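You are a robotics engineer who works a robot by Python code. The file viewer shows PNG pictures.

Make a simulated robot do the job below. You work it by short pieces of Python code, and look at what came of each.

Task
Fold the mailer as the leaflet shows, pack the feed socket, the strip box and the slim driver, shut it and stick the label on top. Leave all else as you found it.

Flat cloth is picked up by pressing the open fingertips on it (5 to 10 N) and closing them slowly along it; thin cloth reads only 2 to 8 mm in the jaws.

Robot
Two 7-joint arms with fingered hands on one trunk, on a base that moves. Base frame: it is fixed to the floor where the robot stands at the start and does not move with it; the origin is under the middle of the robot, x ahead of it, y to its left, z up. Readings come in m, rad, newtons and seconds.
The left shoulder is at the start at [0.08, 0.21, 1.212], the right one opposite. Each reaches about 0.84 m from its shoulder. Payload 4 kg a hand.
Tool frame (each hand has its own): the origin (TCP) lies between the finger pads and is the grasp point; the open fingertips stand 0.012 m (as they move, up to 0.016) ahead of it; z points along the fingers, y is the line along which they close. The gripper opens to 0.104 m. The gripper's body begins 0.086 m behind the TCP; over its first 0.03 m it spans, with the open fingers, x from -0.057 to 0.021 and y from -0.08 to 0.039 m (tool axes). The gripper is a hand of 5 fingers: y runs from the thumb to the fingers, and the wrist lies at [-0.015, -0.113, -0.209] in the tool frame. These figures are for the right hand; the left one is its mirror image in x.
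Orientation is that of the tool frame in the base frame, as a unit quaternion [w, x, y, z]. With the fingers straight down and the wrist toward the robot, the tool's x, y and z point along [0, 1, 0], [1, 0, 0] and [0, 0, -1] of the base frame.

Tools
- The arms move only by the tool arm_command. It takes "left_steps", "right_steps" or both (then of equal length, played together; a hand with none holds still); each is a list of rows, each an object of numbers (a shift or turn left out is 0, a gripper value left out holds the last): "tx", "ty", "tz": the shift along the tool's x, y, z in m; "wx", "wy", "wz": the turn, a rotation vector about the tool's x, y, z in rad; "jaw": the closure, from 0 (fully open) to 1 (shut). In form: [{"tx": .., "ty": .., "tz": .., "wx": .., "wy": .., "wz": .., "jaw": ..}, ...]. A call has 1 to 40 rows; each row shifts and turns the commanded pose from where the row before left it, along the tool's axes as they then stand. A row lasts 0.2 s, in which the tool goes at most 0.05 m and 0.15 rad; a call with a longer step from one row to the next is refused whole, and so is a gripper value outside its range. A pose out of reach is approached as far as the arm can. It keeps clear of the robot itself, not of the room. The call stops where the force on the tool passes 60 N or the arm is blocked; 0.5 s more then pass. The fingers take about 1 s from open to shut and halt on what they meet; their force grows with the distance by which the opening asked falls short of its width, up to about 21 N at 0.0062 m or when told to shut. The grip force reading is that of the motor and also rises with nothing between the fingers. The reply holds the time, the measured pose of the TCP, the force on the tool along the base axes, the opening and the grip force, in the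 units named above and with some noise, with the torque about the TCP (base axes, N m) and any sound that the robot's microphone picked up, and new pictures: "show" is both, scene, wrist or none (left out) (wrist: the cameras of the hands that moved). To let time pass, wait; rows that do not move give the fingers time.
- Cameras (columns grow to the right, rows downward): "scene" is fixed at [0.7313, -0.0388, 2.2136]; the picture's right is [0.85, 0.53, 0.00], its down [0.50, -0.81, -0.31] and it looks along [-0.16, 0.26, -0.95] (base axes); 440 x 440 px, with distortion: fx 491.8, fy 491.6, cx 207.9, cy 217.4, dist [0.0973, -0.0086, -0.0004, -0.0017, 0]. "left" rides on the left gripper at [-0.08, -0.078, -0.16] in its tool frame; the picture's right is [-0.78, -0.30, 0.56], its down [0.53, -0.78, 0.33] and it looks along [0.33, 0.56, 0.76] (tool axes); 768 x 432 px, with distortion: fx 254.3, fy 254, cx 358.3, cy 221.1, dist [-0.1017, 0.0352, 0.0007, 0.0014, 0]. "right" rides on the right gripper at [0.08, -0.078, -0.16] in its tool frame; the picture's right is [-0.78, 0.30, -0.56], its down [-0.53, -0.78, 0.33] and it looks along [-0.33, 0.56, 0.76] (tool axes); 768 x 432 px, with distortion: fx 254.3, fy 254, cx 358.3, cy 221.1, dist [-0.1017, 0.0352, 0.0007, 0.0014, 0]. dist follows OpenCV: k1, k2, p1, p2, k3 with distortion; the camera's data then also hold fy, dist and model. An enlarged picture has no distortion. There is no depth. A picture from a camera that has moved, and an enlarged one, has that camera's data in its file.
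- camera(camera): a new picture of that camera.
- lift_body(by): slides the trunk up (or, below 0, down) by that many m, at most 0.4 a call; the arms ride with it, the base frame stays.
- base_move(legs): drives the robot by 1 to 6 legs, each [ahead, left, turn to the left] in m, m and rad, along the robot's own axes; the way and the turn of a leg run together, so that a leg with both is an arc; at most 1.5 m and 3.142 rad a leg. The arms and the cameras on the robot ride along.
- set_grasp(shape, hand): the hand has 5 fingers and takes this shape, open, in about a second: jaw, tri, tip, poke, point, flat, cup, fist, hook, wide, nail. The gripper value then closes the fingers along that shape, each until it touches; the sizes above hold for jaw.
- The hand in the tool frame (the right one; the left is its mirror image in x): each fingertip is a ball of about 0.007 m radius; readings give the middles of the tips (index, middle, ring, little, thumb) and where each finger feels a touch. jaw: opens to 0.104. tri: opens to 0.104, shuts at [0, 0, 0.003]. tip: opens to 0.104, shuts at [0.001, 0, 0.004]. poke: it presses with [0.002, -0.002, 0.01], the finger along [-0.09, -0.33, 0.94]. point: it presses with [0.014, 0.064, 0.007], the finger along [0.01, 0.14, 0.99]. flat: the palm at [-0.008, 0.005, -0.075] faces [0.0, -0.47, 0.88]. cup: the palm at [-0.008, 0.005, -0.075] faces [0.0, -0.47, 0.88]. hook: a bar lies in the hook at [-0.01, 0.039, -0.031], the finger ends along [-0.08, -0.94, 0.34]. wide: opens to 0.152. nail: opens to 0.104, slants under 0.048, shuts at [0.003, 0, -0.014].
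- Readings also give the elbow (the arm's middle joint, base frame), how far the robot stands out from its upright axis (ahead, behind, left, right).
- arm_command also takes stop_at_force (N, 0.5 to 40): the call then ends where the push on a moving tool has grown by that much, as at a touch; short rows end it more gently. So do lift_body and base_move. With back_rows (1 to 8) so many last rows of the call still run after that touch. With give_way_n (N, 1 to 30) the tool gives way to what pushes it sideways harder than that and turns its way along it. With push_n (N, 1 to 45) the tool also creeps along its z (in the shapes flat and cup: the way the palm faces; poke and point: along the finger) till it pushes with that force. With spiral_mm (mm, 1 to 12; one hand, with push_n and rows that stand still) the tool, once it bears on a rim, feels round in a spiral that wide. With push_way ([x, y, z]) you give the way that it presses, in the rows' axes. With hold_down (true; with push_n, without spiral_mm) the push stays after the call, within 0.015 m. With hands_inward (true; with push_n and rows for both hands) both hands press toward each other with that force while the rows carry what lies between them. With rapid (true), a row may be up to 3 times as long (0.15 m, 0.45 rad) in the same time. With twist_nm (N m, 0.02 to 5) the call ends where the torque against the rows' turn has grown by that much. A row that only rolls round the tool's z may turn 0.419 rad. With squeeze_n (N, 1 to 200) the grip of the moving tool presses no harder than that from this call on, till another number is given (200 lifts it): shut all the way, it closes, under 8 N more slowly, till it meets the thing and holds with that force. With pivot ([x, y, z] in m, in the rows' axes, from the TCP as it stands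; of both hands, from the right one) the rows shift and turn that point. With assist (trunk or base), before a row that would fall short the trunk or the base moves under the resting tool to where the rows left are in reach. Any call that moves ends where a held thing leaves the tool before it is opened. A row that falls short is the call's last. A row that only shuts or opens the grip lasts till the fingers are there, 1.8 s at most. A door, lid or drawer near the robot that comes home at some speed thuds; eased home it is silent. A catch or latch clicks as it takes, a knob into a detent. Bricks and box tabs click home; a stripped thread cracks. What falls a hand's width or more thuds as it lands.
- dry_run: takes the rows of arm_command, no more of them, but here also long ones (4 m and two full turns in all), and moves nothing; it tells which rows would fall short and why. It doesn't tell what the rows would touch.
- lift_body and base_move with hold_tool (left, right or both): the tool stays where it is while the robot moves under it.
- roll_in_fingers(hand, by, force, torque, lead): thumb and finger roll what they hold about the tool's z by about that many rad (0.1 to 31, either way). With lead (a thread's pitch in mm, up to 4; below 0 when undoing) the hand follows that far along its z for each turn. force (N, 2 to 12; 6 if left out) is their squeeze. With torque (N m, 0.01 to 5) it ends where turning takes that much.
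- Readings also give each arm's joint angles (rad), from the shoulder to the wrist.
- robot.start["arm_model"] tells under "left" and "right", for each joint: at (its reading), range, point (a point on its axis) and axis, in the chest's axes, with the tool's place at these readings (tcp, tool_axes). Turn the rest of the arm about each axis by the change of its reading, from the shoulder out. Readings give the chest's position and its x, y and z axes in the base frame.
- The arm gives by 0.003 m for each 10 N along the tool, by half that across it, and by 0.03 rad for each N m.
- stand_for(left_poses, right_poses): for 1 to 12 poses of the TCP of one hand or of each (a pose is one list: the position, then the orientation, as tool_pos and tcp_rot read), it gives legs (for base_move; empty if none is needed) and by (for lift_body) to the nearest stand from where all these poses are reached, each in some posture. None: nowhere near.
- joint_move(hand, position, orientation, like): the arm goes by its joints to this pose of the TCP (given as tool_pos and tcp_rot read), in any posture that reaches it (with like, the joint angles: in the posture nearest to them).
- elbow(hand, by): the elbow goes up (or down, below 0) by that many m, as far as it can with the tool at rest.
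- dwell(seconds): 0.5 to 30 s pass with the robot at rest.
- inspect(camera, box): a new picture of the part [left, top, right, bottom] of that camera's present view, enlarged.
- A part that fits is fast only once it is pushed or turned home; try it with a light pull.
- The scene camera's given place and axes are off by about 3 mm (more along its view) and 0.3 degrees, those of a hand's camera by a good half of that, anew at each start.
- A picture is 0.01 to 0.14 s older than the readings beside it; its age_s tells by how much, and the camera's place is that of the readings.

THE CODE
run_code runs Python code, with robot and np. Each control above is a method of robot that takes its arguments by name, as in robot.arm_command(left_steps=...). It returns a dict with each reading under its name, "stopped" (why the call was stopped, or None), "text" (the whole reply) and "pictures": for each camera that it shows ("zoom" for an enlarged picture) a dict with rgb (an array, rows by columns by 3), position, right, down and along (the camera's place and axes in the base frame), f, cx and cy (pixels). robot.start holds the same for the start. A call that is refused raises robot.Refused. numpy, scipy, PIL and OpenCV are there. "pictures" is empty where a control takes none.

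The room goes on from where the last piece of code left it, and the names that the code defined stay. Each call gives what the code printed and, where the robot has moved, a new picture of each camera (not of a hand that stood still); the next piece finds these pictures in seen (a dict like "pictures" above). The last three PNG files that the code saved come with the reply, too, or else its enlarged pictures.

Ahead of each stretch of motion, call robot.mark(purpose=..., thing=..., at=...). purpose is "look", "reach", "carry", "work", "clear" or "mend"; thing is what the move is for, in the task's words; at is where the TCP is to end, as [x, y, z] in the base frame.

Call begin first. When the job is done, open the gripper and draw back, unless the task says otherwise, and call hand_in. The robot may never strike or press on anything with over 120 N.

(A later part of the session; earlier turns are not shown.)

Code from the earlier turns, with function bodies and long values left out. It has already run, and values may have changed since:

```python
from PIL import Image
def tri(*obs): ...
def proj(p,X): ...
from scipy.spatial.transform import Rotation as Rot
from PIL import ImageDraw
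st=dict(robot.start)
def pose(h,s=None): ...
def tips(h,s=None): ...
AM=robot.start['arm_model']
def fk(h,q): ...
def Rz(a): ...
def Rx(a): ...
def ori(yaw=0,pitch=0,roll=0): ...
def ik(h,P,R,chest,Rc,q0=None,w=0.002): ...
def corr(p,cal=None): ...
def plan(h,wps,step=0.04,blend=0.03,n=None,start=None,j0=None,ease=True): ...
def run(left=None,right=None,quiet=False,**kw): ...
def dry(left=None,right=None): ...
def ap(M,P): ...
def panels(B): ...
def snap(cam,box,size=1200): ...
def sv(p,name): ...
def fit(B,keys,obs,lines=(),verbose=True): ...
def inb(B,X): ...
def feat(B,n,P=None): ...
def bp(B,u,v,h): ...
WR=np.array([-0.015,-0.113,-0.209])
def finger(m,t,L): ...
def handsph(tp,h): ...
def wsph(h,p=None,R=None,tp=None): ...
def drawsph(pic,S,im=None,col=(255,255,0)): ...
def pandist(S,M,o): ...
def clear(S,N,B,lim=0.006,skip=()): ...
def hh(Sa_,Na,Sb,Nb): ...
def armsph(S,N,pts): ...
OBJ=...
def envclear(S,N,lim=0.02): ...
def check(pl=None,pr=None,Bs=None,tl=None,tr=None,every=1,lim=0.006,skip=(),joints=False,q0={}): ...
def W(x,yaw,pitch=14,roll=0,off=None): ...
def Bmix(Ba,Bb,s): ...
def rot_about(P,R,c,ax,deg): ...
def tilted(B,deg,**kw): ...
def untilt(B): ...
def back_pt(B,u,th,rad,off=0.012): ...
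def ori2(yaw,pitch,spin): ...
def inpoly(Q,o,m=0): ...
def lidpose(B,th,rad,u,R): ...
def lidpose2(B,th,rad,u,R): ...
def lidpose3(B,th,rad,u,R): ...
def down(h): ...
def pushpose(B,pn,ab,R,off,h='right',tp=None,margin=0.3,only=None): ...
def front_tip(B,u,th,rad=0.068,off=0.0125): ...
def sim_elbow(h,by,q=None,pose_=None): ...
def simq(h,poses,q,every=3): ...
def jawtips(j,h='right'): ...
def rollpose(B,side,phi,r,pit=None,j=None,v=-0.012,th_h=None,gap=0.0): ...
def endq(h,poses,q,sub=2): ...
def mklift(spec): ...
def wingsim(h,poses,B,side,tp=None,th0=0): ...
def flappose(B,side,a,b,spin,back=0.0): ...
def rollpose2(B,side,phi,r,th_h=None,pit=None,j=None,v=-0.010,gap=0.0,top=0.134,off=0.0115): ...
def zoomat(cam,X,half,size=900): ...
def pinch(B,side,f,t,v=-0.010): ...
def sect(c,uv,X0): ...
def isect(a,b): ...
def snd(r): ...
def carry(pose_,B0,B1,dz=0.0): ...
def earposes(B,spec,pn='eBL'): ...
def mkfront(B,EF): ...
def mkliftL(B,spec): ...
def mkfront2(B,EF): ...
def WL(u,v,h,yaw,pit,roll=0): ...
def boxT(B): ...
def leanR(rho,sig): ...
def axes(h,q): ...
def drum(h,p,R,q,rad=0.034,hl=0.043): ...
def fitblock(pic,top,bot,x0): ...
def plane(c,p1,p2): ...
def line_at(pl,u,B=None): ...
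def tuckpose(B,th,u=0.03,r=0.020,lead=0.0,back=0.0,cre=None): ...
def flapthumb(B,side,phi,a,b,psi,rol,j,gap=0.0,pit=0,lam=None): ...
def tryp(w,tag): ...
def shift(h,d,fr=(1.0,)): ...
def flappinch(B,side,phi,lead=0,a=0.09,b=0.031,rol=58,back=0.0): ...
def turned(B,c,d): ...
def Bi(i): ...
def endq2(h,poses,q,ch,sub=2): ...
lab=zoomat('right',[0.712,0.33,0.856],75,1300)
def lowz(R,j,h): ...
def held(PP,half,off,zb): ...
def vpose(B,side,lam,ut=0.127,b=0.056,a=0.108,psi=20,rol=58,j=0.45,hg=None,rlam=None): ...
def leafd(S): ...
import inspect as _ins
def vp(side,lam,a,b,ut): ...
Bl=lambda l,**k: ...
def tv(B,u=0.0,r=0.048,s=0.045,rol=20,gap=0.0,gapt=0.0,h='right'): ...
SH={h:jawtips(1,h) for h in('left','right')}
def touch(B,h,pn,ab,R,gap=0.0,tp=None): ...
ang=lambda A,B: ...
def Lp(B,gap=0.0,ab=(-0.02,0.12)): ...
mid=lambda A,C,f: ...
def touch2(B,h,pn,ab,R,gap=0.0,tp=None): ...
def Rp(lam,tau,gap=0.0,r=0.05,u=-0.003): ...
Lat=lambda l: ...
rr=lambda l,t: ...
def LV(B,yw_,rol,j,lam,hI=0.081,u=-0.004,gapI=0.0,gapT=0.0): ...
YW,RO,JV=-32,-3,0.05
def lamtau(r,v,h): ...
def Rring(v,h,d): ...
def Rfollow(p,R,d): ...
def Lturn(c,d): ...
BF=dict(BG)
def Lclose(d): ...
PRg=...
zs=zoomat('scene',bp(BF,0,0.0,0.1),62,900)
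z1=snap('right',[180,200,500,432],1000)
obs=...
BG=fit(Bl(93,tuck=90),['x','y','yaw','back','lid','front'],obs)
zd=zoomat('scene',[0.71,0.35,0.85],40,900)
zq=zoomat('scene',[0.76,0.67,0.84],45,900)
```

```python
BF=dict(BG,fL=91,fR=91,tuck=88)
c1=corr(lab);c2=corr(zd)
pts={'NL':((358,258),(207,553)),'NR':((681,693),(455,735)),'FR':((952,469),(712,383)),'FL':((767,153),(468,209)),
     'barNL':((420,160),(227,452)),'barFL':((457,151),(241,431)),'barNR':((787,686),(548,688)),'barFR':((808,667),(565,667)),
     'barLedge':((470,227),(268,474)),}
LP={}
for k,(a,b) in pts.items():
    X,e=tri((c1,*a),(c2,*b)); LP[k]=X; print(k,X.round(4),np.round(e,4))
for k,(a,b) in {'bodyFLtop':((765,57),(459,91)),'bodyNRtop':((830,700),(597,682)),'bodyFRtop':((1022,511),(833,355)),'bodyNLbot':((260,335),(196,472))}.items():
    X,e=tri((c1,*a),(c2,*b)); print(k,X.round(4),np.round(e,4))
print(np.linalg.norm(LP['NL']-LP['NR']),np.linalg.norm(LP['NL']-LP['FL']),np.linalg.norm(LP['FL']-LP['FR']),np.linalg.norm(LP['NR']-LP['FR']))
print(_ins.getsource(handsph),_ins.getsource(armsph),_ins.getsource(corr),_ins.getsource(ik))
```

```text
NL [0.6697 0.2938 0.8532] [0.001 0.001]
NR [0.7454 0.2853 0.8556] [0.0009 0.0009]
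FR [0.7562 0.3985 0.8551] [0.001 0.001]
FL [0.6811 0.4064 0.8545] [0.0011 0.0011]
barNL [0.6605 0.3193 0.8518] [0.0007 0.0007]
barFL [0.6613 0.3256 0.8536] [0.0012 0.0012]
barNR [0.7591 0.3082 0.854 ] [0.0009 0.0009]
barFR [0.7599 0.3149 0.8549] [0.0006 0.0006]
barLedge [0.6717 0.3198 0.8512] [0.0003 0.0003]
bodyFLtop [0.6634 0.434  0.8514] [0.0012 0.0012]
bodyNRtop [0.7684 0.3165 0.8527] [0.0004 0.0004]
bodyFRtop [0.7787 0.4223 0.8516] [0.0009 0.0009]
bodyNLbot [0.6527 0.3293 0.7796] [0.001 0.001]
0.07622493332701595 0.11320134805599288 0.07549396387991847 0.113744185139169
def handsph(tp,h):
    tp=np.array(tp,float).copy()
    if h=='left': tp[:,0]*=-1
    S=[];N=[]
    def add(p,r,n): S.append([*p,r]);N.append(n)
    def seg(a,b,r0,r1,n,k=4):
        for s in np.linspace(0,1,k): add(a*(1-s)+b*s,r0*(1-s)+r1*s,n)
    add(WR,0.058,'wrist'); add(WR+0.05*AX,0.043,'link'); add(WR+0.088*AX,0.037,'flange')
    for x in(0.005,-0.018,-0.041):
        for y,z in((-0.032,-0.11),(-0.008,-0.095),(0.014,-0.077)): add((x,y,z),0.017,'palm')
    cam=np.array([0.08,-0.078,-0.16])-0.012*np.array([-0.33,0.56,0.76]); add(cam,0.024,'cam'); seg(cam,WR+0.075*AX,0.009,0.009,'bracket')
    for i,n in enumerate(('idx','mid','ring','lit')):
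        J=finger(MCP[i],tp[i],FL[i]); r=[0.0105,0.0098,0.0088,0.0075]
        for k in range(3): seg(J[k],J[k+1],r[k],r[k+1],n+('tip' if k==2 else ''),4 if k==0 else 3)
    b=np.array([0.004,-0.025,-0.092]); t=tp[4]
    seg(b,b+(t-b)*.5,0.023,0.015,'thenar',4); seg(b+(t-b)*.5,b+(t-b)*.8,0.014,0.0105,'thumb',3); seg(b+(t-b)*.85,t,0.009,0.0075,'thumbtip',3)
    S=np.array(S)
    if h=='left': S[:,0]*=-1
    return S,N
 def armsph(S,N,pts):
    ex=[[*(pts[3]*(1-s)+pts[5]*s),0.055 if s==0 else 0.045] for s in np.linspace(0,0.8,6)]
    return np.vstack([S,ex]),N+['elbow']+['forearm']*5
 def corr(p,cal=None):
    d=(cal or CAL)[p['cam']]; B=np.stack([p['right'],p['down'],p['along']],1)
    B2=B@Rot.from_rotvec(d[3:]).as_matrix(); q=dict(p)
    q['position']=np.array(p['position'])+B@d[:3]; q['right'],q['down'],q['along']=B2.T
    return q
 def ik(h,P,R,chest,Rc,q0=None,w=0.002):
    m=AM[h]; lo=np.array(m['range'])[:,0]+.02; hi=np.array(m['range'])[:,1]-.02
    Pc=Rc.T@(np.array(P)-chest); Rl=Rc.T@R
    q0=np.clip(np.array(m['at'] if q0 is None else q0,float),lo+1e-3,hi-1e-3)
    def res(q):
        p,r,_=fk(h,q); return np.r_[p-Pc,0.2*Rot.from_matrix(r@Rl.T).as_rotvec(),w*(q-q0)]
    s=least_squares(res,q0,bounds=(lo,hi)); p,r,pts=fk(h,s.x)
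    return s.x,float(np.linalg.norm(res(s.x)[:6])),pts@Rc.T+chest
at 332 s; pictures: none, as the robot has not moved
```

```python
ZL=0.8545
Nc=(LP['NL']+LP['NR'])/2; Fc=(LP['FL']+LP['FR'])/2; Nc[2]=Fc[2]=ZL
ev=(Fc-Nc)/np.linalg.norm(Fc-Nc); eu=np.cross(ev,[0,0,1]); yawL=np.degrees(np.arctan2(-ev[0],ev[1])); print(Nc,yawL)
ch=np.array(st['chest position']);Rc=np.array(st['chest axes']).T
Rup=lambda yw,tilt:ori(yw,90-tilt,0)@Rz(180)
Rdn=lambda yw,tilt:ori(yw,90-tilt,0)
Ml=panels(BF)['lid'][0]; nL=-Ml[:3,2]; print('lid normal',nL)
lidpt=lambda u,v,h=0:ap(Ml,[u,0.078-v,-0.003-h])
rng=np.random.default_rng(0); lo,hi=np.array(AM['right']['range']).T
def iks(p,R,n=25):
    out=[]
    for k in range(n):
        q0=rng.uniform(lo,hi)*0.7; q0[:4]=[rng.uniform(-1,0.8),rng.uniform(-0.5,0.8),rng.uniform(-0.5,1),1.4]
        q,e,pts=ik('right',p,R,ch,Rc,q0)
        if e<0.001: out.append((q,pts))
    return out
for nm,Rf,dy in(('up',Rup,0),('up',Rup,-15),('dn',Rdn,-30)):
    R=Rf(yawL+dy,6); p=Nc+ev*0.009+eu*0.006
    print(nm,dy,'grasp wrist',(p+R@WR).round(3),envclear(*wsph('right',p,R,jawtips(0.75)),0.04))
    for q,pts in iks(p,R,8): print('    ',q.round(2),'elbow',pts[3].round(2),envclear(*armsph(*wsph('right',p,R,jawtips(0.75)),pts),0.04))
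    for tilt in(10,15,20,25):
        Q=Rz(BF['yaw'])@Rx(2.4-tilt)@Rz(-yawL); far=lidpt(0.019,0.054,0.0005)
        R2=Q@Rf(yawL+dy,0); p2=far+Q@(p-Fc)
        print('  tilt',tilt,inb(BF,p2).round(3),clear(*wsph('right',p2,R2,jawtips(0.99)),BF,0.015,('fL','fR','tuck')),envclear(*wsph('right',p2,R2,jawtips(0.99))))
    for q,pts in iks(p2,R2,6): print('    ',q.round(2),'elbow',pts[3].round(2))
```

```text
[0.7075 0.2895 0.8545] -5.612948312352592
lid normal [ 0.0054 -0.0409  0.9991]
up 0 grasp wrist [0.68  0.104 0.989] PLATE/lit 35 DISP/midtip 14 BLOCK/wrist 25
     [-0.53 -0.87  1.08  1.35  1.88 -0.67  1.66] elbow [ 0.48 -0.08  1.13] PLATE/lit 35 DISP/midtip 14 BLOCK/wrist 25
     [-0.37 -0.57  1.36  1.35  1.45 -0.99  1.7 ] elbow [ 0.42 -0.03  1.06] PLATE/lit 35 DISP/midtip 14 BLOCK/wrist 25
     [-0.33 -0.45  1.49  1.35  1.3  -1.11  1.67] elbow [0.4  0.01 1.04] PLATE/lit 35 DISP/midtip 14 BLOCK/wrist 25
     [ 1.1   0.1   0.65  1.35  0.76 -1.52  1.42] elbow [0.38 0.15 1.01] PLATE/lit 35 DISP/midtip 14 BLOCK/wrist 25
     [-0.56 -0.92  1.04  1.35 -1.17  0.62 -1.51] elbow [ 0.49 -0.08  1.14] PLATE/lit 35 DISP/midtip 14 BLOCK/wrist 25
     [-0.64 -1.01  0.94  1.35 -0.94  0.52 -1.61] elbow [ 0.52 -0.08  1.16] PLATE/lit 35 DISP/midtip 14 BLOCK/wrist 25
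     [ 1.52  0.09  0.18  1.35 -2.33  1.49 -1.69] elbow [0.38 0.14 1.01] PLATE/lit 35 DISP/midtip 14 BLOCK/wrist 25
     [ 1.14  0.1   0.61  1.35  0.76 -1.52  1.43] elbow [0.38 0.15 1.01] PLATE/lit 35 DISP/midtip 14 BLOCK/wrist 25
  tilt 10 [ 0.025 -0.05   0.103] front/idx(in)-10 front/mid(in)-10 front/ring(out)-10 front/lit(out)-10 front/littip(in)10 lid/idx(in)-8 lid/idxtip(in)-8 lid/mid(in)-5 lid/midtip(out)-6 lid/ring(in)-5 lid/ringtip(out)-6 lid/lit(out)-9 lid/littip(out)-9 
  tilt 15 [ 0.025 -0.048  0.112] front/idx(out)-6 front/mid(in)-10 front/ring(out)-9 front/lit(out)-7 front/littip(in)11 lid/idx(out)-10 lid/idxtip(out)-3 lid/mid(in)-9 lid/midtip(out)-7 lid/ring(out)-9 lid/ringtip(out)-5 lid/lit(out)-3 lid/littip(out)1 
  tilt 20 [ 0.025 -0.046  0.12 ] front/idx(in)2 front/mid(in)0 front/ring(in)-2 front/lit(in)6 lid/idx(out)1 lid/idxtip(out)6 lid/mid(out)-7 lid/midtip(out)3 lid/ring(out)-3 lid/ringtip(out)4 lid/lit(out)10 lid/littip(out)12 
  tilt 25 [ 0.025 -0.042  0.129] front/idx(in)12 front/mid(in)6 front/ring(in)7 lid/idx(out)12 lid/mid(out)5 lid/midtip(out)12 lid/ring(out)9 lid/ringtip(out)14 
     [ 1.58 -1.13 -0.96  1.87 -0.46 -0.83  2.19] elbow [0.1  0.12 1.2 ]
     [-1.41  1.31  2.29  1.88  2.71  0.73 -1.24] elbow [0.08 0.16 1.25]
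     [ 0.88 -0.29 -1.12  1.87  2.84  1.21  0.06] elbow [0.32 0.06 1.03]
     [ 1.33 -0.78 -1.12  1.87 -0.44 -1.01  2.64] elbow [0.17 0.07 1.11]
     [-1.37  1.35  2.33  1.87 -0.41 -0.71  1.82] elbow [0.08 0.18 1.26]
up -15 grasp wrist [0.631 0.12  0.989] PLATE/lit 29 DISP/ringtip 11 BLOCK/wrist 37
     [ 0.26 -0.25  1.1   1.5  -2.11  1.05 -1.32] elbow [0.34 0.06 1.02] PLATE/lit 29 DISP/ringtip 11 BLOCK/wrist 37
     [ 1.   -0.1   0.57  1.5   0.88 -1.21  1.7 ] elbow [0.33 0.12 1.02] PLATE/lit 29 DISP/ringtip 11 BLOCK/wrist 37
     [ 0.72 -0.13  0.81  1.5   0.91 -1.17  1.73] elbow [0.33 0.11 1.02] PLATE/lit 29 DISP/ringtip 11 BLOCK/wrist 37
     [ 1.   -0.1   0.58  1.5   0.88 -1.21  1.7 ] elbow [0.33 0.12 1.02] PLATE/lit 29 DISP/ringtip 11 BLOCK/wrist 37
     [-0.69 -1.11  0.72  1.5   2.84 -0.09  1.19] elbow [ 0.54 -0.08  1.19] PLATE/lit 29 DISP/ringtip 11 BLOCK/wrist 37
     [-0.23 -0.66  1.05  1.5   1.38 -0.62  2.04] elbow [ 0.4  -0.06  1.08] PLATE/lit 29 DISP/ringtip 11 BLOCK/wrist 37
     [ 0.58 -0.15  0.92  1.5   0.94 -1.15  1.75] elbow [0.33 0.1  1.02] PLATE/lit 29 DISP/ringtip 11 BLOCK/wrist 37
  tilt 10 [ 0.025 -0.05   0.103] front/palm(out)7 front/idx(out)-10 front/mid(in)-6 front/ring(out)-7 front/lit(in)-7 lid/palm(out)13 lid/idx(in)-8 lid/idxtip(in)-8 lid/mid(in)-4 lid/midtip(out)-7 lid/ring(in)-4 lid/ringtip(out)-7 lid/lit(out)-10 lid/littip(in)-9 
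  tilt 15 [ 0.025 -0.048  0.112] front/idx(out)-5 front/mid(in)-7 front/ring(in)-5 front/lit(in)-1 lid/idx(out)-10 lid/idxtip(out)-3 lid/mid(out)-10 lid/midtip(out)-7 lid/ring(in)-9 lid/ringtip(out)-7 lid/lit(out)-7 lid/littip(out)-2 
  tilt 20 [ 0.025 -0.046  0.12 ] front/idx(in)2 front/mid(in)-0 front/ring(in)2 front/lit(in)6 lid/idx(out)1 lid/idxtip(out)7 lid/mid(out)-8 lid/midtip(out)2 lid/ring(out)-6 lid/ringtip(out)2 lid/lit(out)5 lid/littip(out)8 
  tilt 25 [ 0.025 -0.042  0.129] front/idx(in)12 front/mid(in)8 front/ring(in)10 lid/idx(out)13 lid/mid(out)3 lid/midtip(out)11 lid/ring(out)5 lid/ringtip(out)11 
     [-0.67  0.01  0.03  1.77  2.71  1.43  0.72] elbow [0.39 0.12 1.01]
     [ 1.39 -0.98 -1.12  1.77  2.22  0.77 -0.13] elbow [0.13 0.07 1.15]
     [-1.28  1.55  2.5   1.77 -0.4  -0.23  1.77] elbow [0.09 0.21 1.32]
     [-0.46  0.01 -0.18  1.77 -0.43 -1.43 -2.42] elbow [0.39 0.12 1.01]
     [-0.92  0.01  0.28  1.77  2.7   1.43  0.71] elbow [0.39 0.12 1.01]
dn -30 grasp wrist [0.599 0.111 0.764] TABLE/cam -5 PLATE/cam 36 DISP/thumbtip 15 BLOCK/wrist 20
     [ 1.85  0.3  -0.64  0.2  -0.4   1.81  0.39] elbow [0.45 0.1  1.02] TABLE/cam -5 PLATE/cam 36 DISP/thumbtip 15 BLOCK/wrist 20
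     [-1.14 -0.38  1.49  0.23  0.44  1.79  0.3 ] elbow [0.47 0.07 1.03] TABLE/cam -5 PLATE/cam 36 DISP/thumbtip 15 BLOCK/wrist 20
     [ 1.79  0.28 -0.35  0.22 -0.63  1.81  0.42] elbow [0.44 0.11 1.02] TABLE/cam -5 PLATE/cam 36 DISP/thumbtip 15 BLOCK/wrist 20
     [ 1.62  0.28  0.23  0.23 -1.05  1.84  0.46] elbow [0.44 0.14 1.02] TABLE/cam -5 PLATE/cam 36 DISP/thumbtip 15 BLOCK/wrist 20
     [-1.22 -0.3   2.32  0.24  2.84 -1.78 -2.75] elbow [0.44 0.1  1.02] TABLE/cam -5 PLATE/cam 36 DISP/thumbtip 15 BLOCK/wrist 20
     [-1.14 -0.35  1.77  0.23  0.16  1.78  0.33] elbow [0.46 0.08 1.03] TABLE/cam -5 PLATE/cam 36 DISP/thumbtip 15 BLOCK/wrist 20
     [ 1.39  0.36  1.46  0.22  1.08 -1.95 -2.68] elbow [0.47 0.17 1.03] TABLE/cam -5 PLATE/cam 36 DISP/thumbtip 15 BLOCK/wrist 20
     [ 1.62  0.28  0.26  0.22 -1.07  1.84  0.46] elbow [0.44 0.14 1.02] TABLE/cam -5 PLATE/cam 36 DISP/thumbtip 15 BLOCK/wrist 20
  tilt 10 [ 0.025 -0.05   0.103] front/thenar(in)-10 front/thumb(in)-9 lid/thenar(out)-6 lid/thumb(out)-5 lid/thumbtip(out)0 TABLE/wrist -39
  tilt 15 [ 0.025 -0.048  0.112] front/thenar(out)2 front/thumb(in)4 lid/thenar(out)6 lid/thumb(out)7 lid/thumbtip(out)10 TABLE/wrist -12
  tilt 20 [ 0.025 -0.046  0.12 ] front/thenar(out)14 
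  tilt 25 [ 0.025 -0.042  0.129]  
     [-0.67 -0.09 -0.2   1.12 -2.04 -1.41  2.  ] elbow [0.41 0.1  1.02]
     [-0.6  -0.09 -0.26  1.12  1.09  1.4  -1.14] elbow [0.41 0.1  1.02]
     [-0.72 -0.09 -0.15  1.12  1.11  1.41 -1.15] elbow [0.41 0.1  1.02]
     [-1.19 -0.09  0.25  1.12 -1.97 -1.45  1.98] elbow [0.42 0.11 1.02]
     [ 1.23 -0.67 -0.81  1.12 -0.37  1.15 -0.45] elbow [0.2  0.05 1.09]
     [ 1.19 -0.65 -0.84  1.12  2.84 -1.14  2.65] elbow [0.2  0.05 1.08]
at 332 s; pictures: none, as the robot has not moved
```

```python
DY=-18; TG=11
RG=Rup(yawL+DY,TG)
tpc=jawtips(0.99)
pG=Nc+ev*0.0125+eu*0.008-RG@np.array([0,0,0.003])
for j in(0.99,0.75):
    print(j,[(np.round((pG+RG@t-Nc)@eu,4),np.round((pG+RG@t-Nc)@ev,4),np.round((pG+RG@t)[2]-ZL,4)) for t in jawtips(j)])
pPre=pG-ev*0.032+[0,0,0.001]
qR0=np.array(st['right_joint angles']); print(qR0)
def fkw(h,q):
    p,r,pts=fk(h,q); return Rc@p+ch,Rc@r,pts@Rc.T+ch
qPre,e,pts=ik('right',pPre,RG,ch,Rc,np.array([-0.1,-0.45,1.05,1.5,1.2,-0.8,1.9])); print(qPre.round(2),e,pts[3].round(3),pts[5].round(3))
SL=armsph(*wsph('left'),ik('left',*pose('left'),ch,Rc,np.array(st['left_joint angles']))[2])
for s in np.linspace(0,1,9):
    q=qR0*(1-s)+qPre*s; p,R,pts=fkw('right',q); S,N=armsph(*wsph('right',p,R,jawtips(0.85)),pts)
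    print('%.2f'%s,p.round(3),'z',R[:,2].round(2),'y',R[:,1].round(2),'wr',pts[5].round(2),clear(S,N,BF,0.02),envclear(S,N,0.035),hh(*SL,S,N))
```

```text
0.99 [(np.float64(0.0136), np.float64(0.0102), np.float64(-0.0076)), (np.float64(-0.0026), np.float64(0.0155), np.float64(-0.0076)), (np.float64(-0.0191), np.float64(0.0165), np.float64(-0.0078)), (np.float64(-0.0371), np.float64(0.0095), np.float64(-0.0074)), (np.float64(0.0085), np.float64(0.014), np.float64(0.0084))]
0.75 [(np.float64(0.0128), np.float64(0.0077), np.float64(-0.0198)), (np.float64(-0.0033), np.float64(0.0132), np.float64(-0.0198)), (np.float64(-0.0201), np.float64(0.0143), np.float64(-0.02)), (np.float64(-0.0385), np.float64(0.006), np.float64(-0.0182)), (np.float64(0.0092), np.float64(0.0161), np.float64(0.0207))]
[-0.091 -0.531  0.182  1.515  2.251 -1.093 -2.381]
[ 0.   -0.54  1.09  1.58  1.12 -0.85  2.1 ] 1.4211988674476975e-05 [ 0.36  -0.027  1.06 ] [0.625 0.104 1.007]
0.00 [0.248 0.395 0.917] z [-0.58  0.66 -0.47] y [-0.34  0.33  0.88] wr [0.42 0.23 0.92]   cam-ring 94
0.12 [0.279 0.388 0.898] z [-0.7   0.47 -0.55] y [-0.14  0.66  0.74] wr [0.45 0.22 0.92]   cam-mid 113
0.25 [0.318 0.383 0.886] z [-0.8   0.34 -0.51] y [0.09 0.89 0.45] wr [0.48 0.22 0.93]   cam-idx 142
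0.38 [0.364 0.382 0.878] z [-0.86  0.33 -0.39] y [0.33 0.94 0.05] wr [0.51 0.21 0.94]   cam-idx 185
0.50 [0.42  0.382 0.871] z [-0.85  0.45 -0.26] y [ 0.52  0.78 -0.34] wr [0.54 0.19 0.95]  PLATE/lit 29 cam-idxtip 229
0.62 [0.487 0.376 0.865] z [-0.72  0.67 -0.16] y [ 0.58  0.47 -0.66] wr [0.57 0.17 0.96]  PLATE/lit 15 cam-thumbtip 269
0.75 [0.562 0.358 0.858] z [-0.44  0.89 -0.13] y [ 0.48  0.12 -0.87] wr [0.59 0.15 0.98]  PLATE/ring 8 elbow-elbow 303
0.88 [0.64  0.323 0.855] z [-0.04  0.99 -0.15] y [ 0.23 -0.13 -0.97] wr [0.61 0.13 0.99]  PLATE/ring 8 DISP/idxtip -4 elbow-elbow 300
1.00 [0.712 0.267 0.856] z [ 0.39  0.9  -0.19] y [-0.08 -0.17 -0.98] wr [0.63 0.1  1.01]  BLOCK/wrist 35 elbow-elbow 297
at 332 s; pictures: none, as the robot has not moved
```

```python
p00,R00=PRg[-1]; pf0,Rf0,_=fkw('right',qR0)
ss=np.linspace(0,1,25); wr=[]
for s in ss[1:]:
    q=qR0*(1-s)+qPre*s; q[4]=qR0[4]+(qPre[4]-qR0[4])*min(1,s*1.25)**1.0; p,R,pts=fkw('right',q)
    pl=p00*(1-s)+pPre*s
    x=p[0]+(p00[0]-pf0[0])*(1-s)
    y=np.interp(s,[0,0.3,0.6,0.8,0.92,1],[p00[1],0.375,0.325,0.28,0.262,pPre[1]])
    z=np.interp(s,[0,0.25,0.5,0.75,0.9,1],[p00[2],0.925,0.92,0.895,0.87,pPre[2]])
    wr.append((np.array([x,y,z]),R,float(np.interp(s,[0,0.5,0.9],[1,1,0.72]))))
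wr[-1]=(pPre,RG,0.72)
rR,PRn=plan('right',wr,step=0.047,blend=0.005,start=PRg[-1],j0=1.0)
print(len(rR),max(np.linalg.norm([x['wx'],x['wy'],x['wz']]) for x in rR))
qs,em=endq('right',PRn,qR0); print(em)
for i in range(0,len(qs),3):
    p,R,pts=fkw('right',qs[i]); S,N=armsph(*wsph('right',p,R,jawtips(rR[i]['jaw'])),pts)
    print(i,p.round(3),qs[i].round(2),'el',pts[3].round(2),'wr',pts[5].round(2),clear(S,N,BF,0.02),envclear(S,N,0.04))
print(qs[-1].round(2))
dry(right=rR)
```

```text
32 0.13950054977311022
1.7485592512975424e-05
0 [0.25  0.398 0.917] [-0.11 -0.53  0.2   1.53  2.24 -1.07 -2.32] el [ 0.39 -0.03  1.06] wr [0.42 0.23 0.92]  
3 [0.274 0.39  0.921] [-0.25 -0.59  0.34  1.64  2.17 -0.94 -1.82] el [ 0.42 -0.04  1.07] wr [0.45 0.23 0.95]  
6 [0.308 0.381 0.924] [-0.4  -0.69  0.48  1.73  2.12 -0.8  -1.3 ] el [ 0.45 -0.06  1.09] wr [0.48 0.22 0.98]  
9 [0.347 0.368 0.923] [-0.52 -0.82  0.57  1.78  2.13 -0.66 -0.83] el [ 0.48 -0.07  1.12] wr [0.5 0.2 1. ]  
12 [0.392 0.351 0.921] [-0.6  -0.99  0.6   1.82  2.2  -0.52 -0.44] el [ 0.52 -0.08  1.16] wr [0.53 0.18 1.02]  
15 [0.443 0.334 0.915] [-0.64 -1.13  0.6   1.84  2.25 -0.41 -0.06] el [ 0.54 -0.09  1.2 ] wr [0.55 0.15 1.03]  
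18 [0.501 0.314 0.905] [-0.49 -1.13  0.68  1.83  1.91 -0.47  0.57] el [ 0.5  -0.12  1.2 ] wr [0.57 0.13 1.04]  
21 [0.563 0.292 0.895] [-0.4  -1.13  0.76  1.8   1.68 -0.5   1.11] el [ 0.48 -0.12  1.2 ] wr [0.59 0.11 1.05]  
24 [0.621 0.274 0.88 ] [-0.39 -1.12  0.79  1.73  1.6  -0.45  1.53] el [ 0.47 -0.12  1.19] wr [0.6  0.1  1.04]  
27 [0.671 0.263 0.867] [-0.4  -1.08  0.81  1.64  1.62 -0.38  1.88] el [ 0.47 -0.12  1.18] wr [0.62 0.09 1.02]  PLATE/ring 33 BLOCK/wrist 34
30 [0.709 0.266 0.857] [-0.46 -1.03  0.83  1.58  1.49 -0.3   2.33] el [ 0.48 -0.11  1.17] wr [0.62 0.1  1.01]  PLATE/lit 36 BLOCK/wrist 34
[-0.46 -1.02  0.84  1.58  1.47 -0.29  2.39]
every row is in reach
at 332 s; pictures: scene
```

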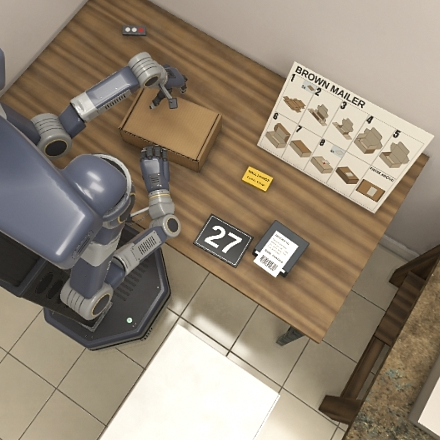

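```python
rv=Rot.from_matrix(R00.T@RG).as_rotvec(); print(np.degrees(np.linalg.norm(rv)),rv/np.linalg.norm(rv))
if rv[2]<0: rv=rv*(1-2*np.pi/np.linalg.norm(rv))
print(np.degrees(np.linalg.norm(rv)))
wr2=[]
for s in ss[1:]:
    R=R00@Rot.from_rotvec(rv*s).as_matrix()
    x=np.interp(s,[0,0.25,0.5,0.75,0.9,1],[p00[0],0.36,0.50,0.63,0.688,pPre[0]])
    y=np.interp(s,[0,0.25,0.5,0.75,0.9,1],[p00[1],0.385,0.345,0.29,0.265,pPre[1]])
    z=np.interp(s,[0,0.25,0.5,0.75,0.9,1],[p00[2],0.925,0.92,0.895,0.868,pPre[2]])
    wr2.append((np.array([x,y,z]),R,float(np.interp(s,[0,0.5,0.9],[1,1,0.72]))))
rR2,PRn2=plan('right',wr2,step=0.048,blend=0.005,start=PRg[-1],j0=1.0)
print(len(rR2),max(np.linalg.norm([x['wx'],x['wy'],x['wz']]) for x in rR2))
qs,em=endq('right',PRn2,qR0); print(em)
for i in list(range(0,len(qs),2))+[len(qs)-1]:
    p,R,pts=fkw('right',qs[i]); S,N=armsph(*wsph('right',p,R,jawtips(rR2[i]['jaw'])),pts)
    print(i,p.round(3),qs[i].round(2),'el',pts[3].round(2),'wr',pts[5].round(2),clear(S,N,BF,0.02),envclear(S,N,0.04))
dry(right=rR2)
```

```text
157.51598159285106 [ 0.5157 -0.119  -0.8484]
202.4840184071489
27 0.14250093165309483
0.0014791298928337564
0 [0.253 0.398 0.917] [-0.08 -0.51  0.19  1.48  2.28 -1.12 -2.37] el [ 0.39 -0.03  1.06] wr [0.42 0.23 0.91]  
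2 [0.285 0.394 0.919] [-0.04 -0.49  0.23  1.36  2.44 -1.26 -2.28] el [ 0.38 -0.02  1.06] wr [0.44 0.21 0.88]  
4 [0.322 0.39  0.922] [-0.01 -0.47  0.25  1.23  2.6  -1.37 -2.14] el [ 0.37 -0.02  1.05] wr [0.44 0.2  0.85]  
6 [0.358 0.385 0.925] [ 0.04 -0.47  0.25  1.16  2.76 -1.41 -1.97] el [ 0.37 -0.02  1.05] wr [0.44 0.18 0.84]  
8 [0.403 0.373 0.923] [ 0.15 -0.47  0.25  1.11  2.84 -1.42 -1.73] el [ 0.35 -0.02  1.05] wr [0.45 0.16 0.83]  
10 [0.448 0.36  0.922] [ 0.32 -0.49  0.26  1.12  2.84 -1.36 -1.45] el [ 0.32 -0.01  1.06] wr [0.45 0.14 0.83]  
12 [0.493 0.347 0.92 ] [ 0.43 -0.53  0.28  1.19  2.84 -1.22 -1.17] el [ 0.3  -0.02  1.06] wr [0.45 0.12 0.84]  
14 [0.536 0.33  0.913] [ 0.48 -0.58  0.32  1.27  2.84 -1.04 -0.9 ] el [ 0.29 -0.02  1.07] wr [0.46 0.11 0.86]  
16 [0.578 0.312 0.905] [ 0.44 -0.64  0.39  1.38  2.84 -0.8  -0.62] el [ 0.29 -0.04  1.08] wr [0.47 0.1  0.89]  PLATE/palm 39 DISP/mid 38
18 [0.62  0.294 0.897] [ 0.3  -0.7   0.49  1.49  2.84 -0.54 -0.3 ] el [ 0.31 -0.06  1.09] wr [0.5  0.09 0.92]  PLATE/lit 32 DISP/mid 25
20 [0.653 0.28  0.884] [ 0.08 -0.79  0.59  1.56  2.84 -0.3   0.07] el [ 0.35 -0.09  1.11] wr [0.53 0.09 0.95]  PLATE/lit 27 DISP/midtip 34
22 [0.684 0.268 0.87 ] [-0.23 -0.94  0.67  1.59  2.84 -0.1   0.54] el [ 0.42 -0.11  1.15] wr [0.57 0.09 0.97]  PLATE/lit 28 BLOCK/wrist 19
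24 [0.704 0.266 0.86 ] [-0.56 -1.13  0.67  1.59  2.84 -0.01  1.06] el [ 0.51 -0.11  1.2 ] wr [0.61 0.1  1.  ]  PLATE/lit 33 BLOCK/wrist 24
26 [0.712 0.267 0.856] [-0.58 -1.13  0.74  1.58  1.59 -0.14  2.41] el [ 0.52 -0.1   1.2 ] wr [0.63 0.1  1.01]  PLATE/lit 36 BLOCK/wrist 35
26 [0.712 0.267 0.856] [-0.58 -1.13  0.74  1.58  1.59 -0.14  2.41] el [ 0.52 -0.1   1.2 ] wr [0.63 0.1  1.01]  PLATE/lit 36 BLOCK/wrist 35
right hand would fall short: row 13, 14, 15, 16, 17, 18, 19, 20, 21, 22, 23, 24, 25, 26 (row 13: the arm would meet the robot's body; short by 0.011 m and 0.07 rad; another posture of the arm reaches the last pose; with assist the robot looks for a place from which the rows are in reach)
at 332 s; pictures: scene
```

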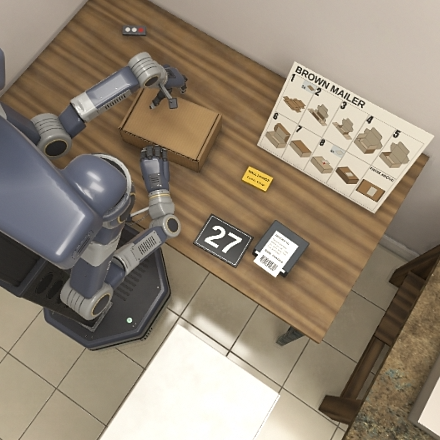

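```python
def quat(R): x,y,z,w=Rot.from_matrix(R).as_quat(); return [float(w),float(x),float(y),float(z)]
pG0=Nc+ev*0.0125+eu*0.008-Rup(yawL+DY,0)@np.array([0,0,0.003])
def place(tilt,lift=0.0005,u=0.019,vfar=0.054):
    Q=Rz(BF['yaw'])@Rx(2.4-tilt)@Rz(-yawL); far=lidpt(u,vfar,lift)
    return far+Q@(pG0-Fc),Q@Rup(yawL+DY,0)
for tilt in(24,27,30):
    p2,R2=place(tilt); print(tilt,inb(BF,p2).round(3),clear(*wsph('right',p2,R2,jawtips(0.99)),BF,0.02,('fL','fR','tuck')),'wrist',(p2+R2@WR).round(3))
p2,R2=place(28)
for q0 in([-0.7,0,0,1.8,2.7,1.4,0.7],[-0.2,-0.05,-0.4,1.8,2.7,1.4,0.7],[-1.3,0.1,0.5,1.8,2.7,1.4,0.7],[-1.3,0.6,1.0,1.8,2.7,1.4,0.7]):
    q,e,pts=ik('right',p2,R2,ch,Rc,np.array(q0)); print(q.round(2),round(e,4),pts[3].round(2))
ph,Rh=place(28,0.05)
print(robot.stand_for(right_poses=[list(map(float,p2))+quat(R2),list(map(float,ph))+quat(Rh),list(map(float,pG))+quat(RG)])['text'])
q,e,pts=ik('right',p2,R2,ch,Rc,np.array([-0.7,0,0,1.8,2.7,1.4,0.7])); SRp=armsph(*wsph('right',p2,R2,jawtips(0.99)),pts)
for yw_,pit,rol in((-65,15,-8),(-85,15,0),(-100,15,0),(-90,25,0),(-110,20,0)):
    R=ori(BF['yaw']+yw_,pit,rol); p=lidpt(0.019,0.04,0.007+0.011)
    q,e,pts=ik('left',p,R,ch,Rc,np.array(st['left_joint angles'])); S,N=armsph(*wsph('left',p,R,SH['left']),pts)
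    print(yw_,pit,rol,q.round(2),round(e,4),hh(S,N,*SRp),clear(S,N,BF,0.012))
```

```text
24 [ 0.026 -0.042  0.127] front/idx(in)10 front/mid(in)8 front/ring(in)10 front/lit(in)15 lid/idx(out)10 lid/idxtip(out)14 lid/mid(out)0 lid/midtip(out)8 lid/ring(out)2 lid/ringtip(out)8 lid/lit(out)13 lid/littip(out)14 wrist [0.204 0.352 1.086]
27 [ 0.026 -0.04   0.132] front/idx(in)16 front/mid(in)12 front/ring(in)14 lid/idx(out)17 lid/idxtip(out)20 lid/mid(out)7 lid/midtip(out)14 lid/ring(out)8 lid/ringtip(out)14 lid/lit(out)19 lid/littip(out)20 wrist [0.203 0.364 1.098]
30 [ 0.026 -0.038  0.137] front/mid(in)17 front/ring(in)19 lid/mid(out)14 lid/midtip(out)19 lid/ring(out)15 lid/ringtip(out)19 wrist [0.201 0.376 1.11 ]
[-0.67  0.08  0.03  1.73  2.7   1.54  0.72] 0.0 [0.37 0.14 1.01]
[-0.24  0.09 -0.42  1.73  2.73  1.55  0.75] 0.0 [0.38 0.15 1.01]
[-1.2   0.09  0.6   1.73  2.66  1.52  0.68] 0.0 [0.36 0.13 1.01]
[-1.47  0.12  0.91  1.73  2.63  1.5   0.64] 0.0 [0.35 0.12 1.01]
legs: []
by: 0.0
-65 15 -8 [-0.6   0.48  0.44  1.12  0.6  -1.06 -0.96] 0.0001 cam-flange 9 lid/idxtip(out)8 lid/mid(out)12 lid/midtip(out)6 lid/ringtip(out)7 lid/thumbtip(out)7
-85 15 0 [-0.55  0.6   0.48  0.97  0.62 -1.26 -1.38] 0.0001 cam-flange 39 lid/idxtip(out)7 lid/midtip(out)8 lid/ringtip(out)10 lid/thumbtip(out)7
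-100 15 0 [-0.48  0.78  0.55  0.72  0.54 -1.42 -1.64] 0.0001 forearm-wrist 40 lid/idxtip(out)7 lid/midtip(out)8 lid/ringtip(out)11 lid/thumbtip(out)7
-90 25 0 [-0.52  0.64  0.63  0.85  0.74 -1.34 -1.64] 0.0001 idx-thumbtip 48 lid/idxtip(out)8 lid/midtip(out)9 lid/ringtip(out)11 lid/thumbtip(out)6
-110 20 0 [-0.38  0.93  0.67  0.4   0.44 -1.49 -1.88] 0.0001 elbow-wrist 39 lid/idxtip(out)8 lid/midtip(out)8 lid/ringtip(out)11 lid/thumbtip(out)7
at 332 s; pictures: scene
```

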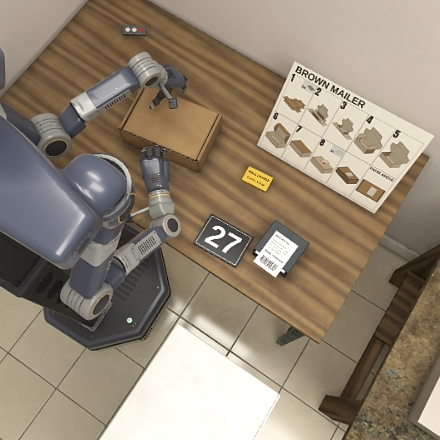

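```python
RLw=ori(BF['yaw']-90,25,0); pLw=lidpt(-0.045,0.055,0.065)
pl0,Rl0=pose('left')
wl=[(pl0+[-0.002,0.0,0.03],mid(Rl0,RLw,0.25),0.25),(pLw,RLw,1.0)]
rL,PLn=plan('left',wl,n=16,blend=0.02,j0=JV)
js=[JV]+[x['jaw'] for x in rL]
qq=check(pl=PLn,Bs=BF,tl=lambda i:jawtips(js[i],'left'),lim=0.012,joints=True,every=4)
rL=[{}]*5+rL
t=dry(left=rL,right=rR)
if 'every row' in t:
    robot.mark(purpose='reach',thing='label',at=[float(x) for x in pPre])
    r=run(left=rL,right=rR)
    print(st['right_joint angles'])
    zr=snap('right',[250,130,520,340],1100); sv(zr,'a.png')
```

```text
0 cam-ring 97  | L:   [-0.7   0.62  0.28  1.1  -0.36 -1.28  0.07] | R:   
4 cam-ring 111  | L:   [-0.64  0.54  0.31  1.3  -0.08 -1.25 -0.28]
8 cam-mid 133  | L:   [-0.53  0.48  0.35  1.34  0.34 -1.23 -0.76]
12 idx-ring 160  | L:   [-0.4   0.51  0.4   1.21  0.7  -1.36 -1.24]
16 idx-ring 154  | L:   [-0.31  0.59  0.42  1.03  0.85 -1.51 -1.52]
every row is in reach
t=338.3 stopped=None
  l p=[0.181, 0.5851, 0.9344] F=[-0.3, -0.1, 0.7] w=0.0 g=12.2 elbow=[0.0072, 0.2761, 1.0526]
  r p=[0.7123, 0.2661, 0.8563] F=[0.5, 0.0, -0.4] w=0.0289 g=0.1 elbow=[0.4167, -0.0856, 1.1178]
  > left joints allow a turn about the tool's z of: [1.571, -4.363]
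  > right joints allow a turn about the tool's z of: [2.269, -0.873]
[-0.246, -0.815, 0.984, 1.578, 1.323, -0.571, 2.255]
at 338 s; pictures: scene, right, left, a.png
```

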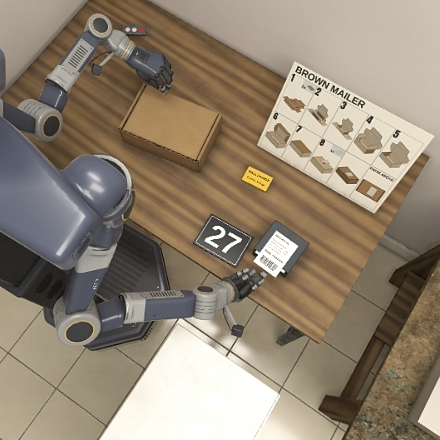

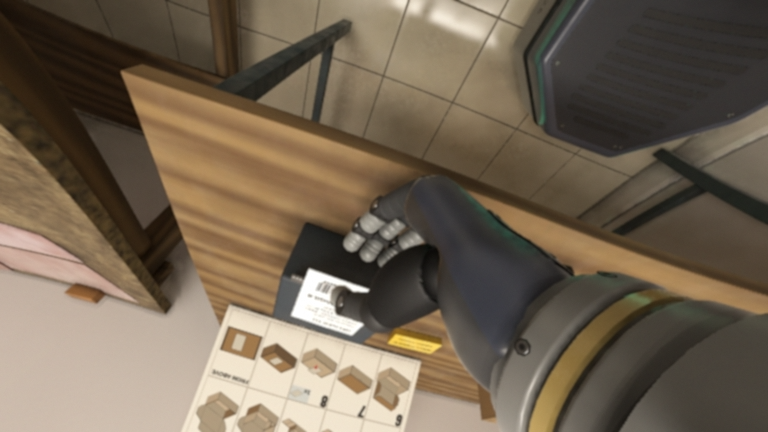

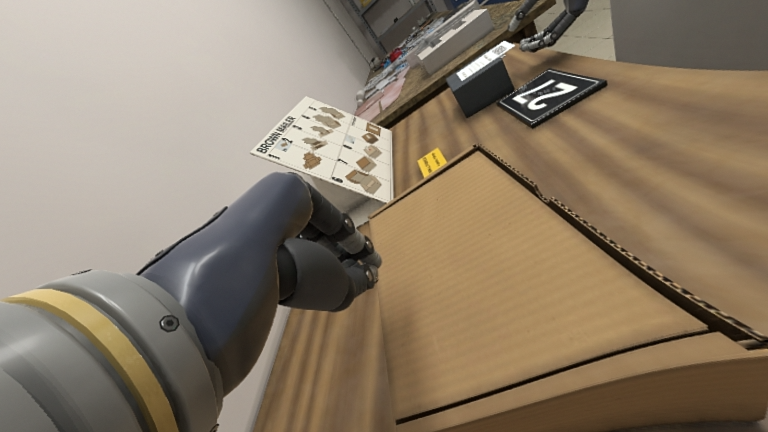

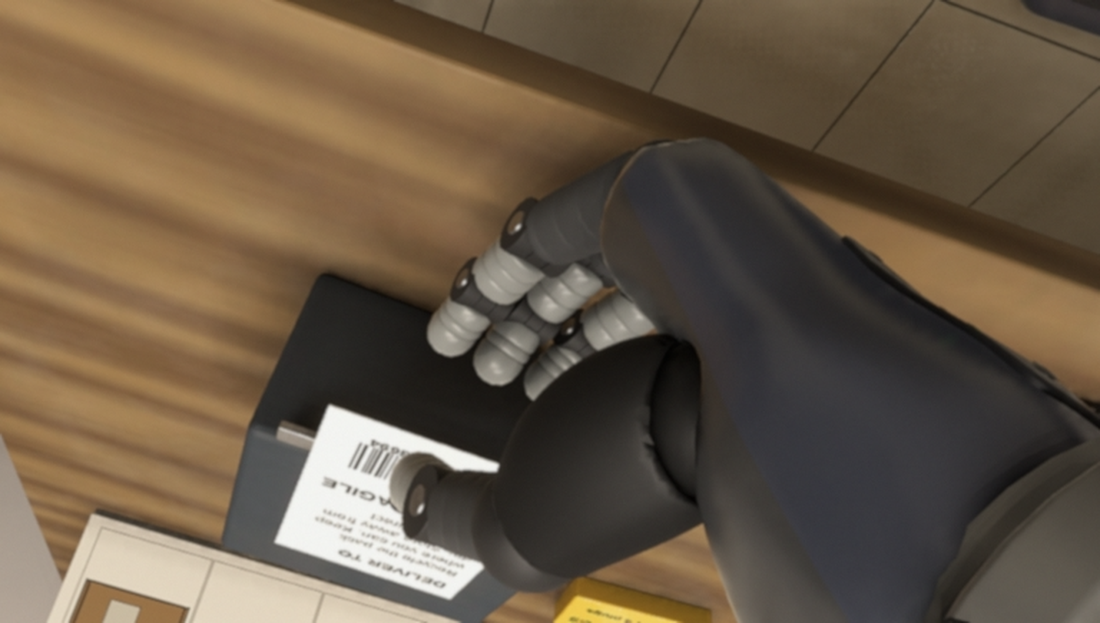

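```python
c3=corr(zr)
for k,uv in(('NR',(329,405)),('FR',(276,542)),('FL',(448,600))):
    X=LP[k].copy(); X[2]=ZL; print(k,proj(c3,X).round(0),uv,tri((c3,*uv),(c2,*pts_[k][1]))[0].round(4) if False else tri((c3,*uv),(c2,*{'NR':(455,735),'FR':(712,383),'FL':(468,209)}[k])))
zl=snap('left',[440,10,570,83],1100); im=Image.fromarray(zl['rgb']); d=ImageDraw.Draw(im); c4=corr(zl)
for X in [np.r_[LP[k][:2],ZL] for k in('NL','NR','FR','FL')]+list(tips('right')):
    u,v=proj(c4,X); d.ellipse([u-4,v-4,u+4,v+4],outline=(255,0,0))
im.save('a.png')
print([(np.round((t-Nc)@eu,4),np.round((t-Nc)@ev,4),np.round(t[2]-ZL,4)) for t in tips('right')])
```

```text
NR [339. 390.] (329, 405) (array([0.7455, 0.2842, 0.8608]), [0.0011, 0.0011])
FR [283. 531.] (276, 542) (array([0.756, 0.397, 0.86 ]), [0.0009, 0.0009])
FL [456. 588.] (448, 600) (array([0.682 , 0.4046, 0.8604]), [0.0017, 0.0017])
[(np.float64(0.0119), np.float64(-0.025), np.float64(-0.0192)), (np.float64(-0.0034), np.float64(-0.0198), np.float64(-0.0198)), (np.float64(-0.021), np.float64(-0.0177), np.float64(-0.0193)), (np.float64(-0.0375), np.float64(-0.0261), np.float64(-0.0194)), (np.float64(0.0094), np.float64(-0.0153), np.float64(0.0242))]
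at 338 s; pictures: a.png
```

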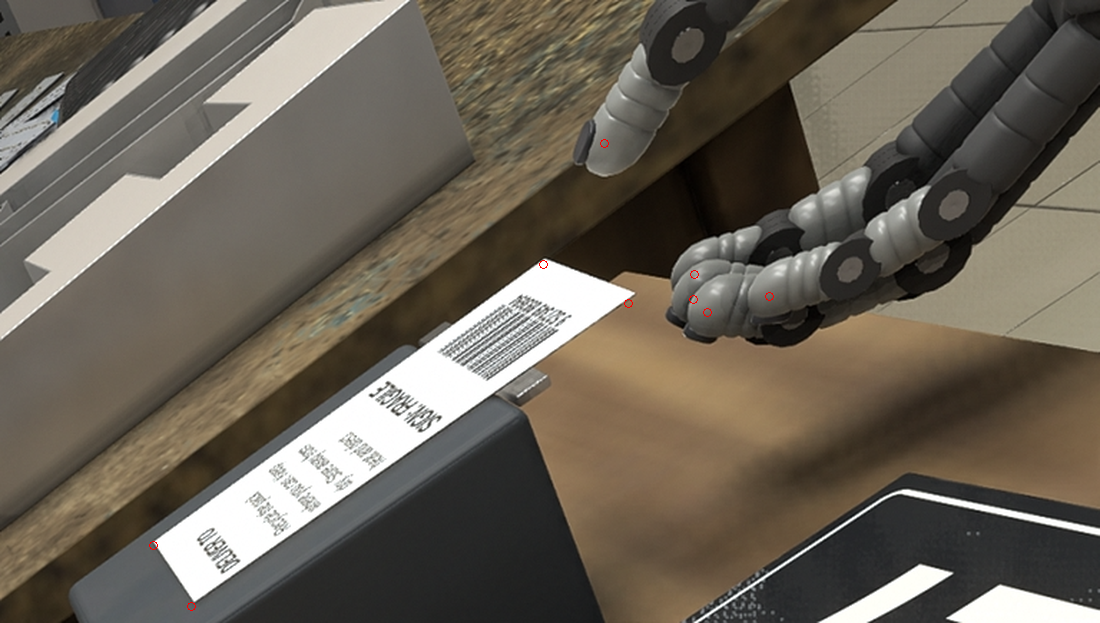

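```python
ZL=0.858; Nc[2]=Fc[2]=ZL; Nc[1]-=0.0008; Fc[1]-=0.0008
pG=Nc+ev*0.0115+eu*0.008-RG@np.array([0,0,0.003]); pG[2]=ZL-0.001
rR,PRn2=plan('right',[(pG,RG,0.76)],n=3,start=PRn[-1],j0=0.72)
robot.mark(purpose='reach',thing='label',at=[float(x) for x in pG])
r=run(right=rR+[{'jaw':1.0}],squeeze_n=10)
print([(np.round((t-Nc)@eu,4),np.round((t-Nc)@ev,4),np.round(t[2]-ZL,4)) for t in tips('right')])
zl=snap('left',[440,10,570,83],1100); sv(zl,'a.png')
zr=snap('right',[250,130,520,340],1100); sv(zr,'b.png')
```

```text
t=341.0 stopped=None
  l p=[0.181, 0.5851, 0.9344] F=[-0.3, -0.3, -0.4] w=0.0 g=11.9 elbow=[0.0063, 0.2782, 1.0548]
  r p=[0.7155, 0.2952, 0.8572] F=[-0.3, -0.5, 0.0] w=0.0 g=10.1 elbow=[0.4298, -0.0722, 1.102]
  > right_touch: [[0.0067, -0.0012, 0.0047], -, -, [-0.0419, -0.001, -0.0126], [-0.0003, -0.0022, 0.006]]
  > right joints allow a turn about the tool's z of: [2.269, -6.283]
[(np.float64(0.0147), np.float64(0.0088), np.float64(-0.0063)), (np.float64(-0.0024), np.float64(0.0125), np.float64(-0.0055)), (np.float64(-0.02), np.float64(0.0143), np.float64(-0.007)), (np.float64(-0.0371), np.float64(0.008), np.float64(-0.0022)), (np.float64(0.0092), np.float64(0.0112), np.float64(0.0062))]
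at 341 s; pictures: scene, right, a.png, b.png
```

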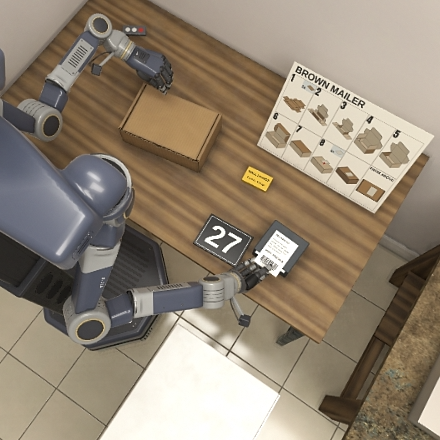

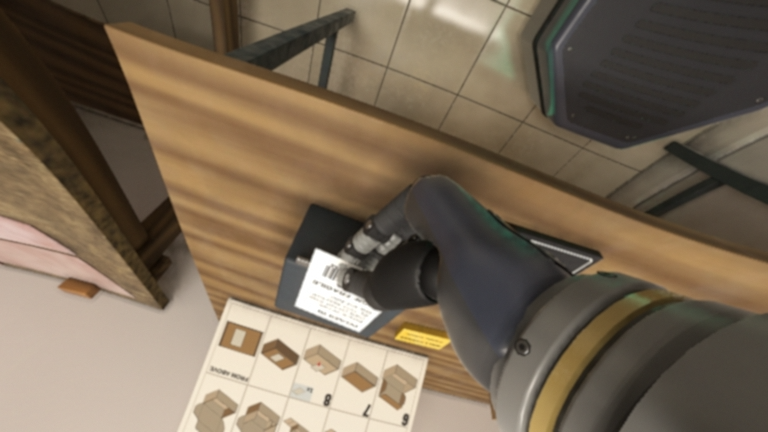

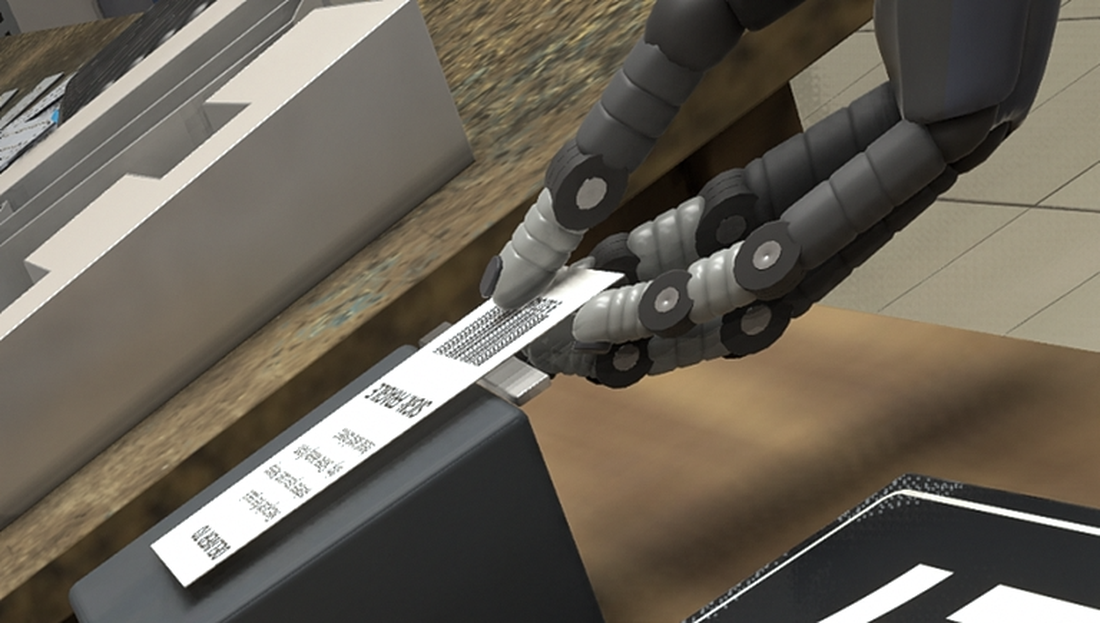

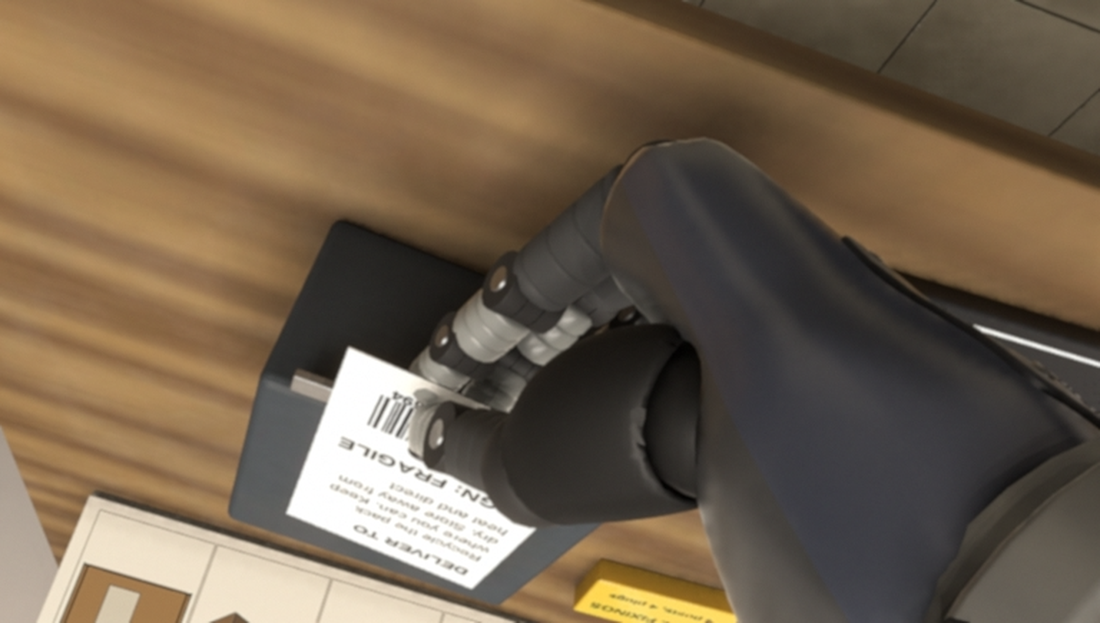

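```python
pU=pG+np.array([-0.03,-0.004,0.085])
rR,PRu=plan('right',[(pG+[0,-0.003,0.025],RG),(pU,RG)],n=6,start=PRn2[-1],blend=0.02)
robot.mark(purpose='carry',thing='label',at=[float(x) for x in pU])
r=run(right=rR)
zr=snap('right',[250,130,520,390],1100); sv(zr,'b.png')
zs=zoomat('scene',pose('right')[0]+ev*0.05,36,900); sv(zs,'a.png')
zl=zoomat('left',pose('right')[0]+ev*0.04,40,1100); sv(zl,'c.png')
```

```text
t=342.6 stopped=None
  l p=[0.1808, 0.5851, 0.9344] F=[-1.5, 0.2, 0.6] w=0.0 g=11.9 elbow=[0.0063, 0.2782, 1.0548]
  r p=[0.6848, 0.2916, 0.9432] F=[0.9, 0.4, -0.5] w=0.0 g=9.9 elbow=[0.3932, -0.0944, 1.1191]
  > right_touch: [[0.0067, -0.0012, 0.0039], [-0.0106, -0.0022, 0.0032], -, [-0.0421, -0.0029, -0.0122], [0.0003, -0.002, 0.0027]]
  > right joints allow a turn about the tool's z of: [2.094, -0.873]
at 343 s; pictures: scene, right, b.png, a.png, c.png
```

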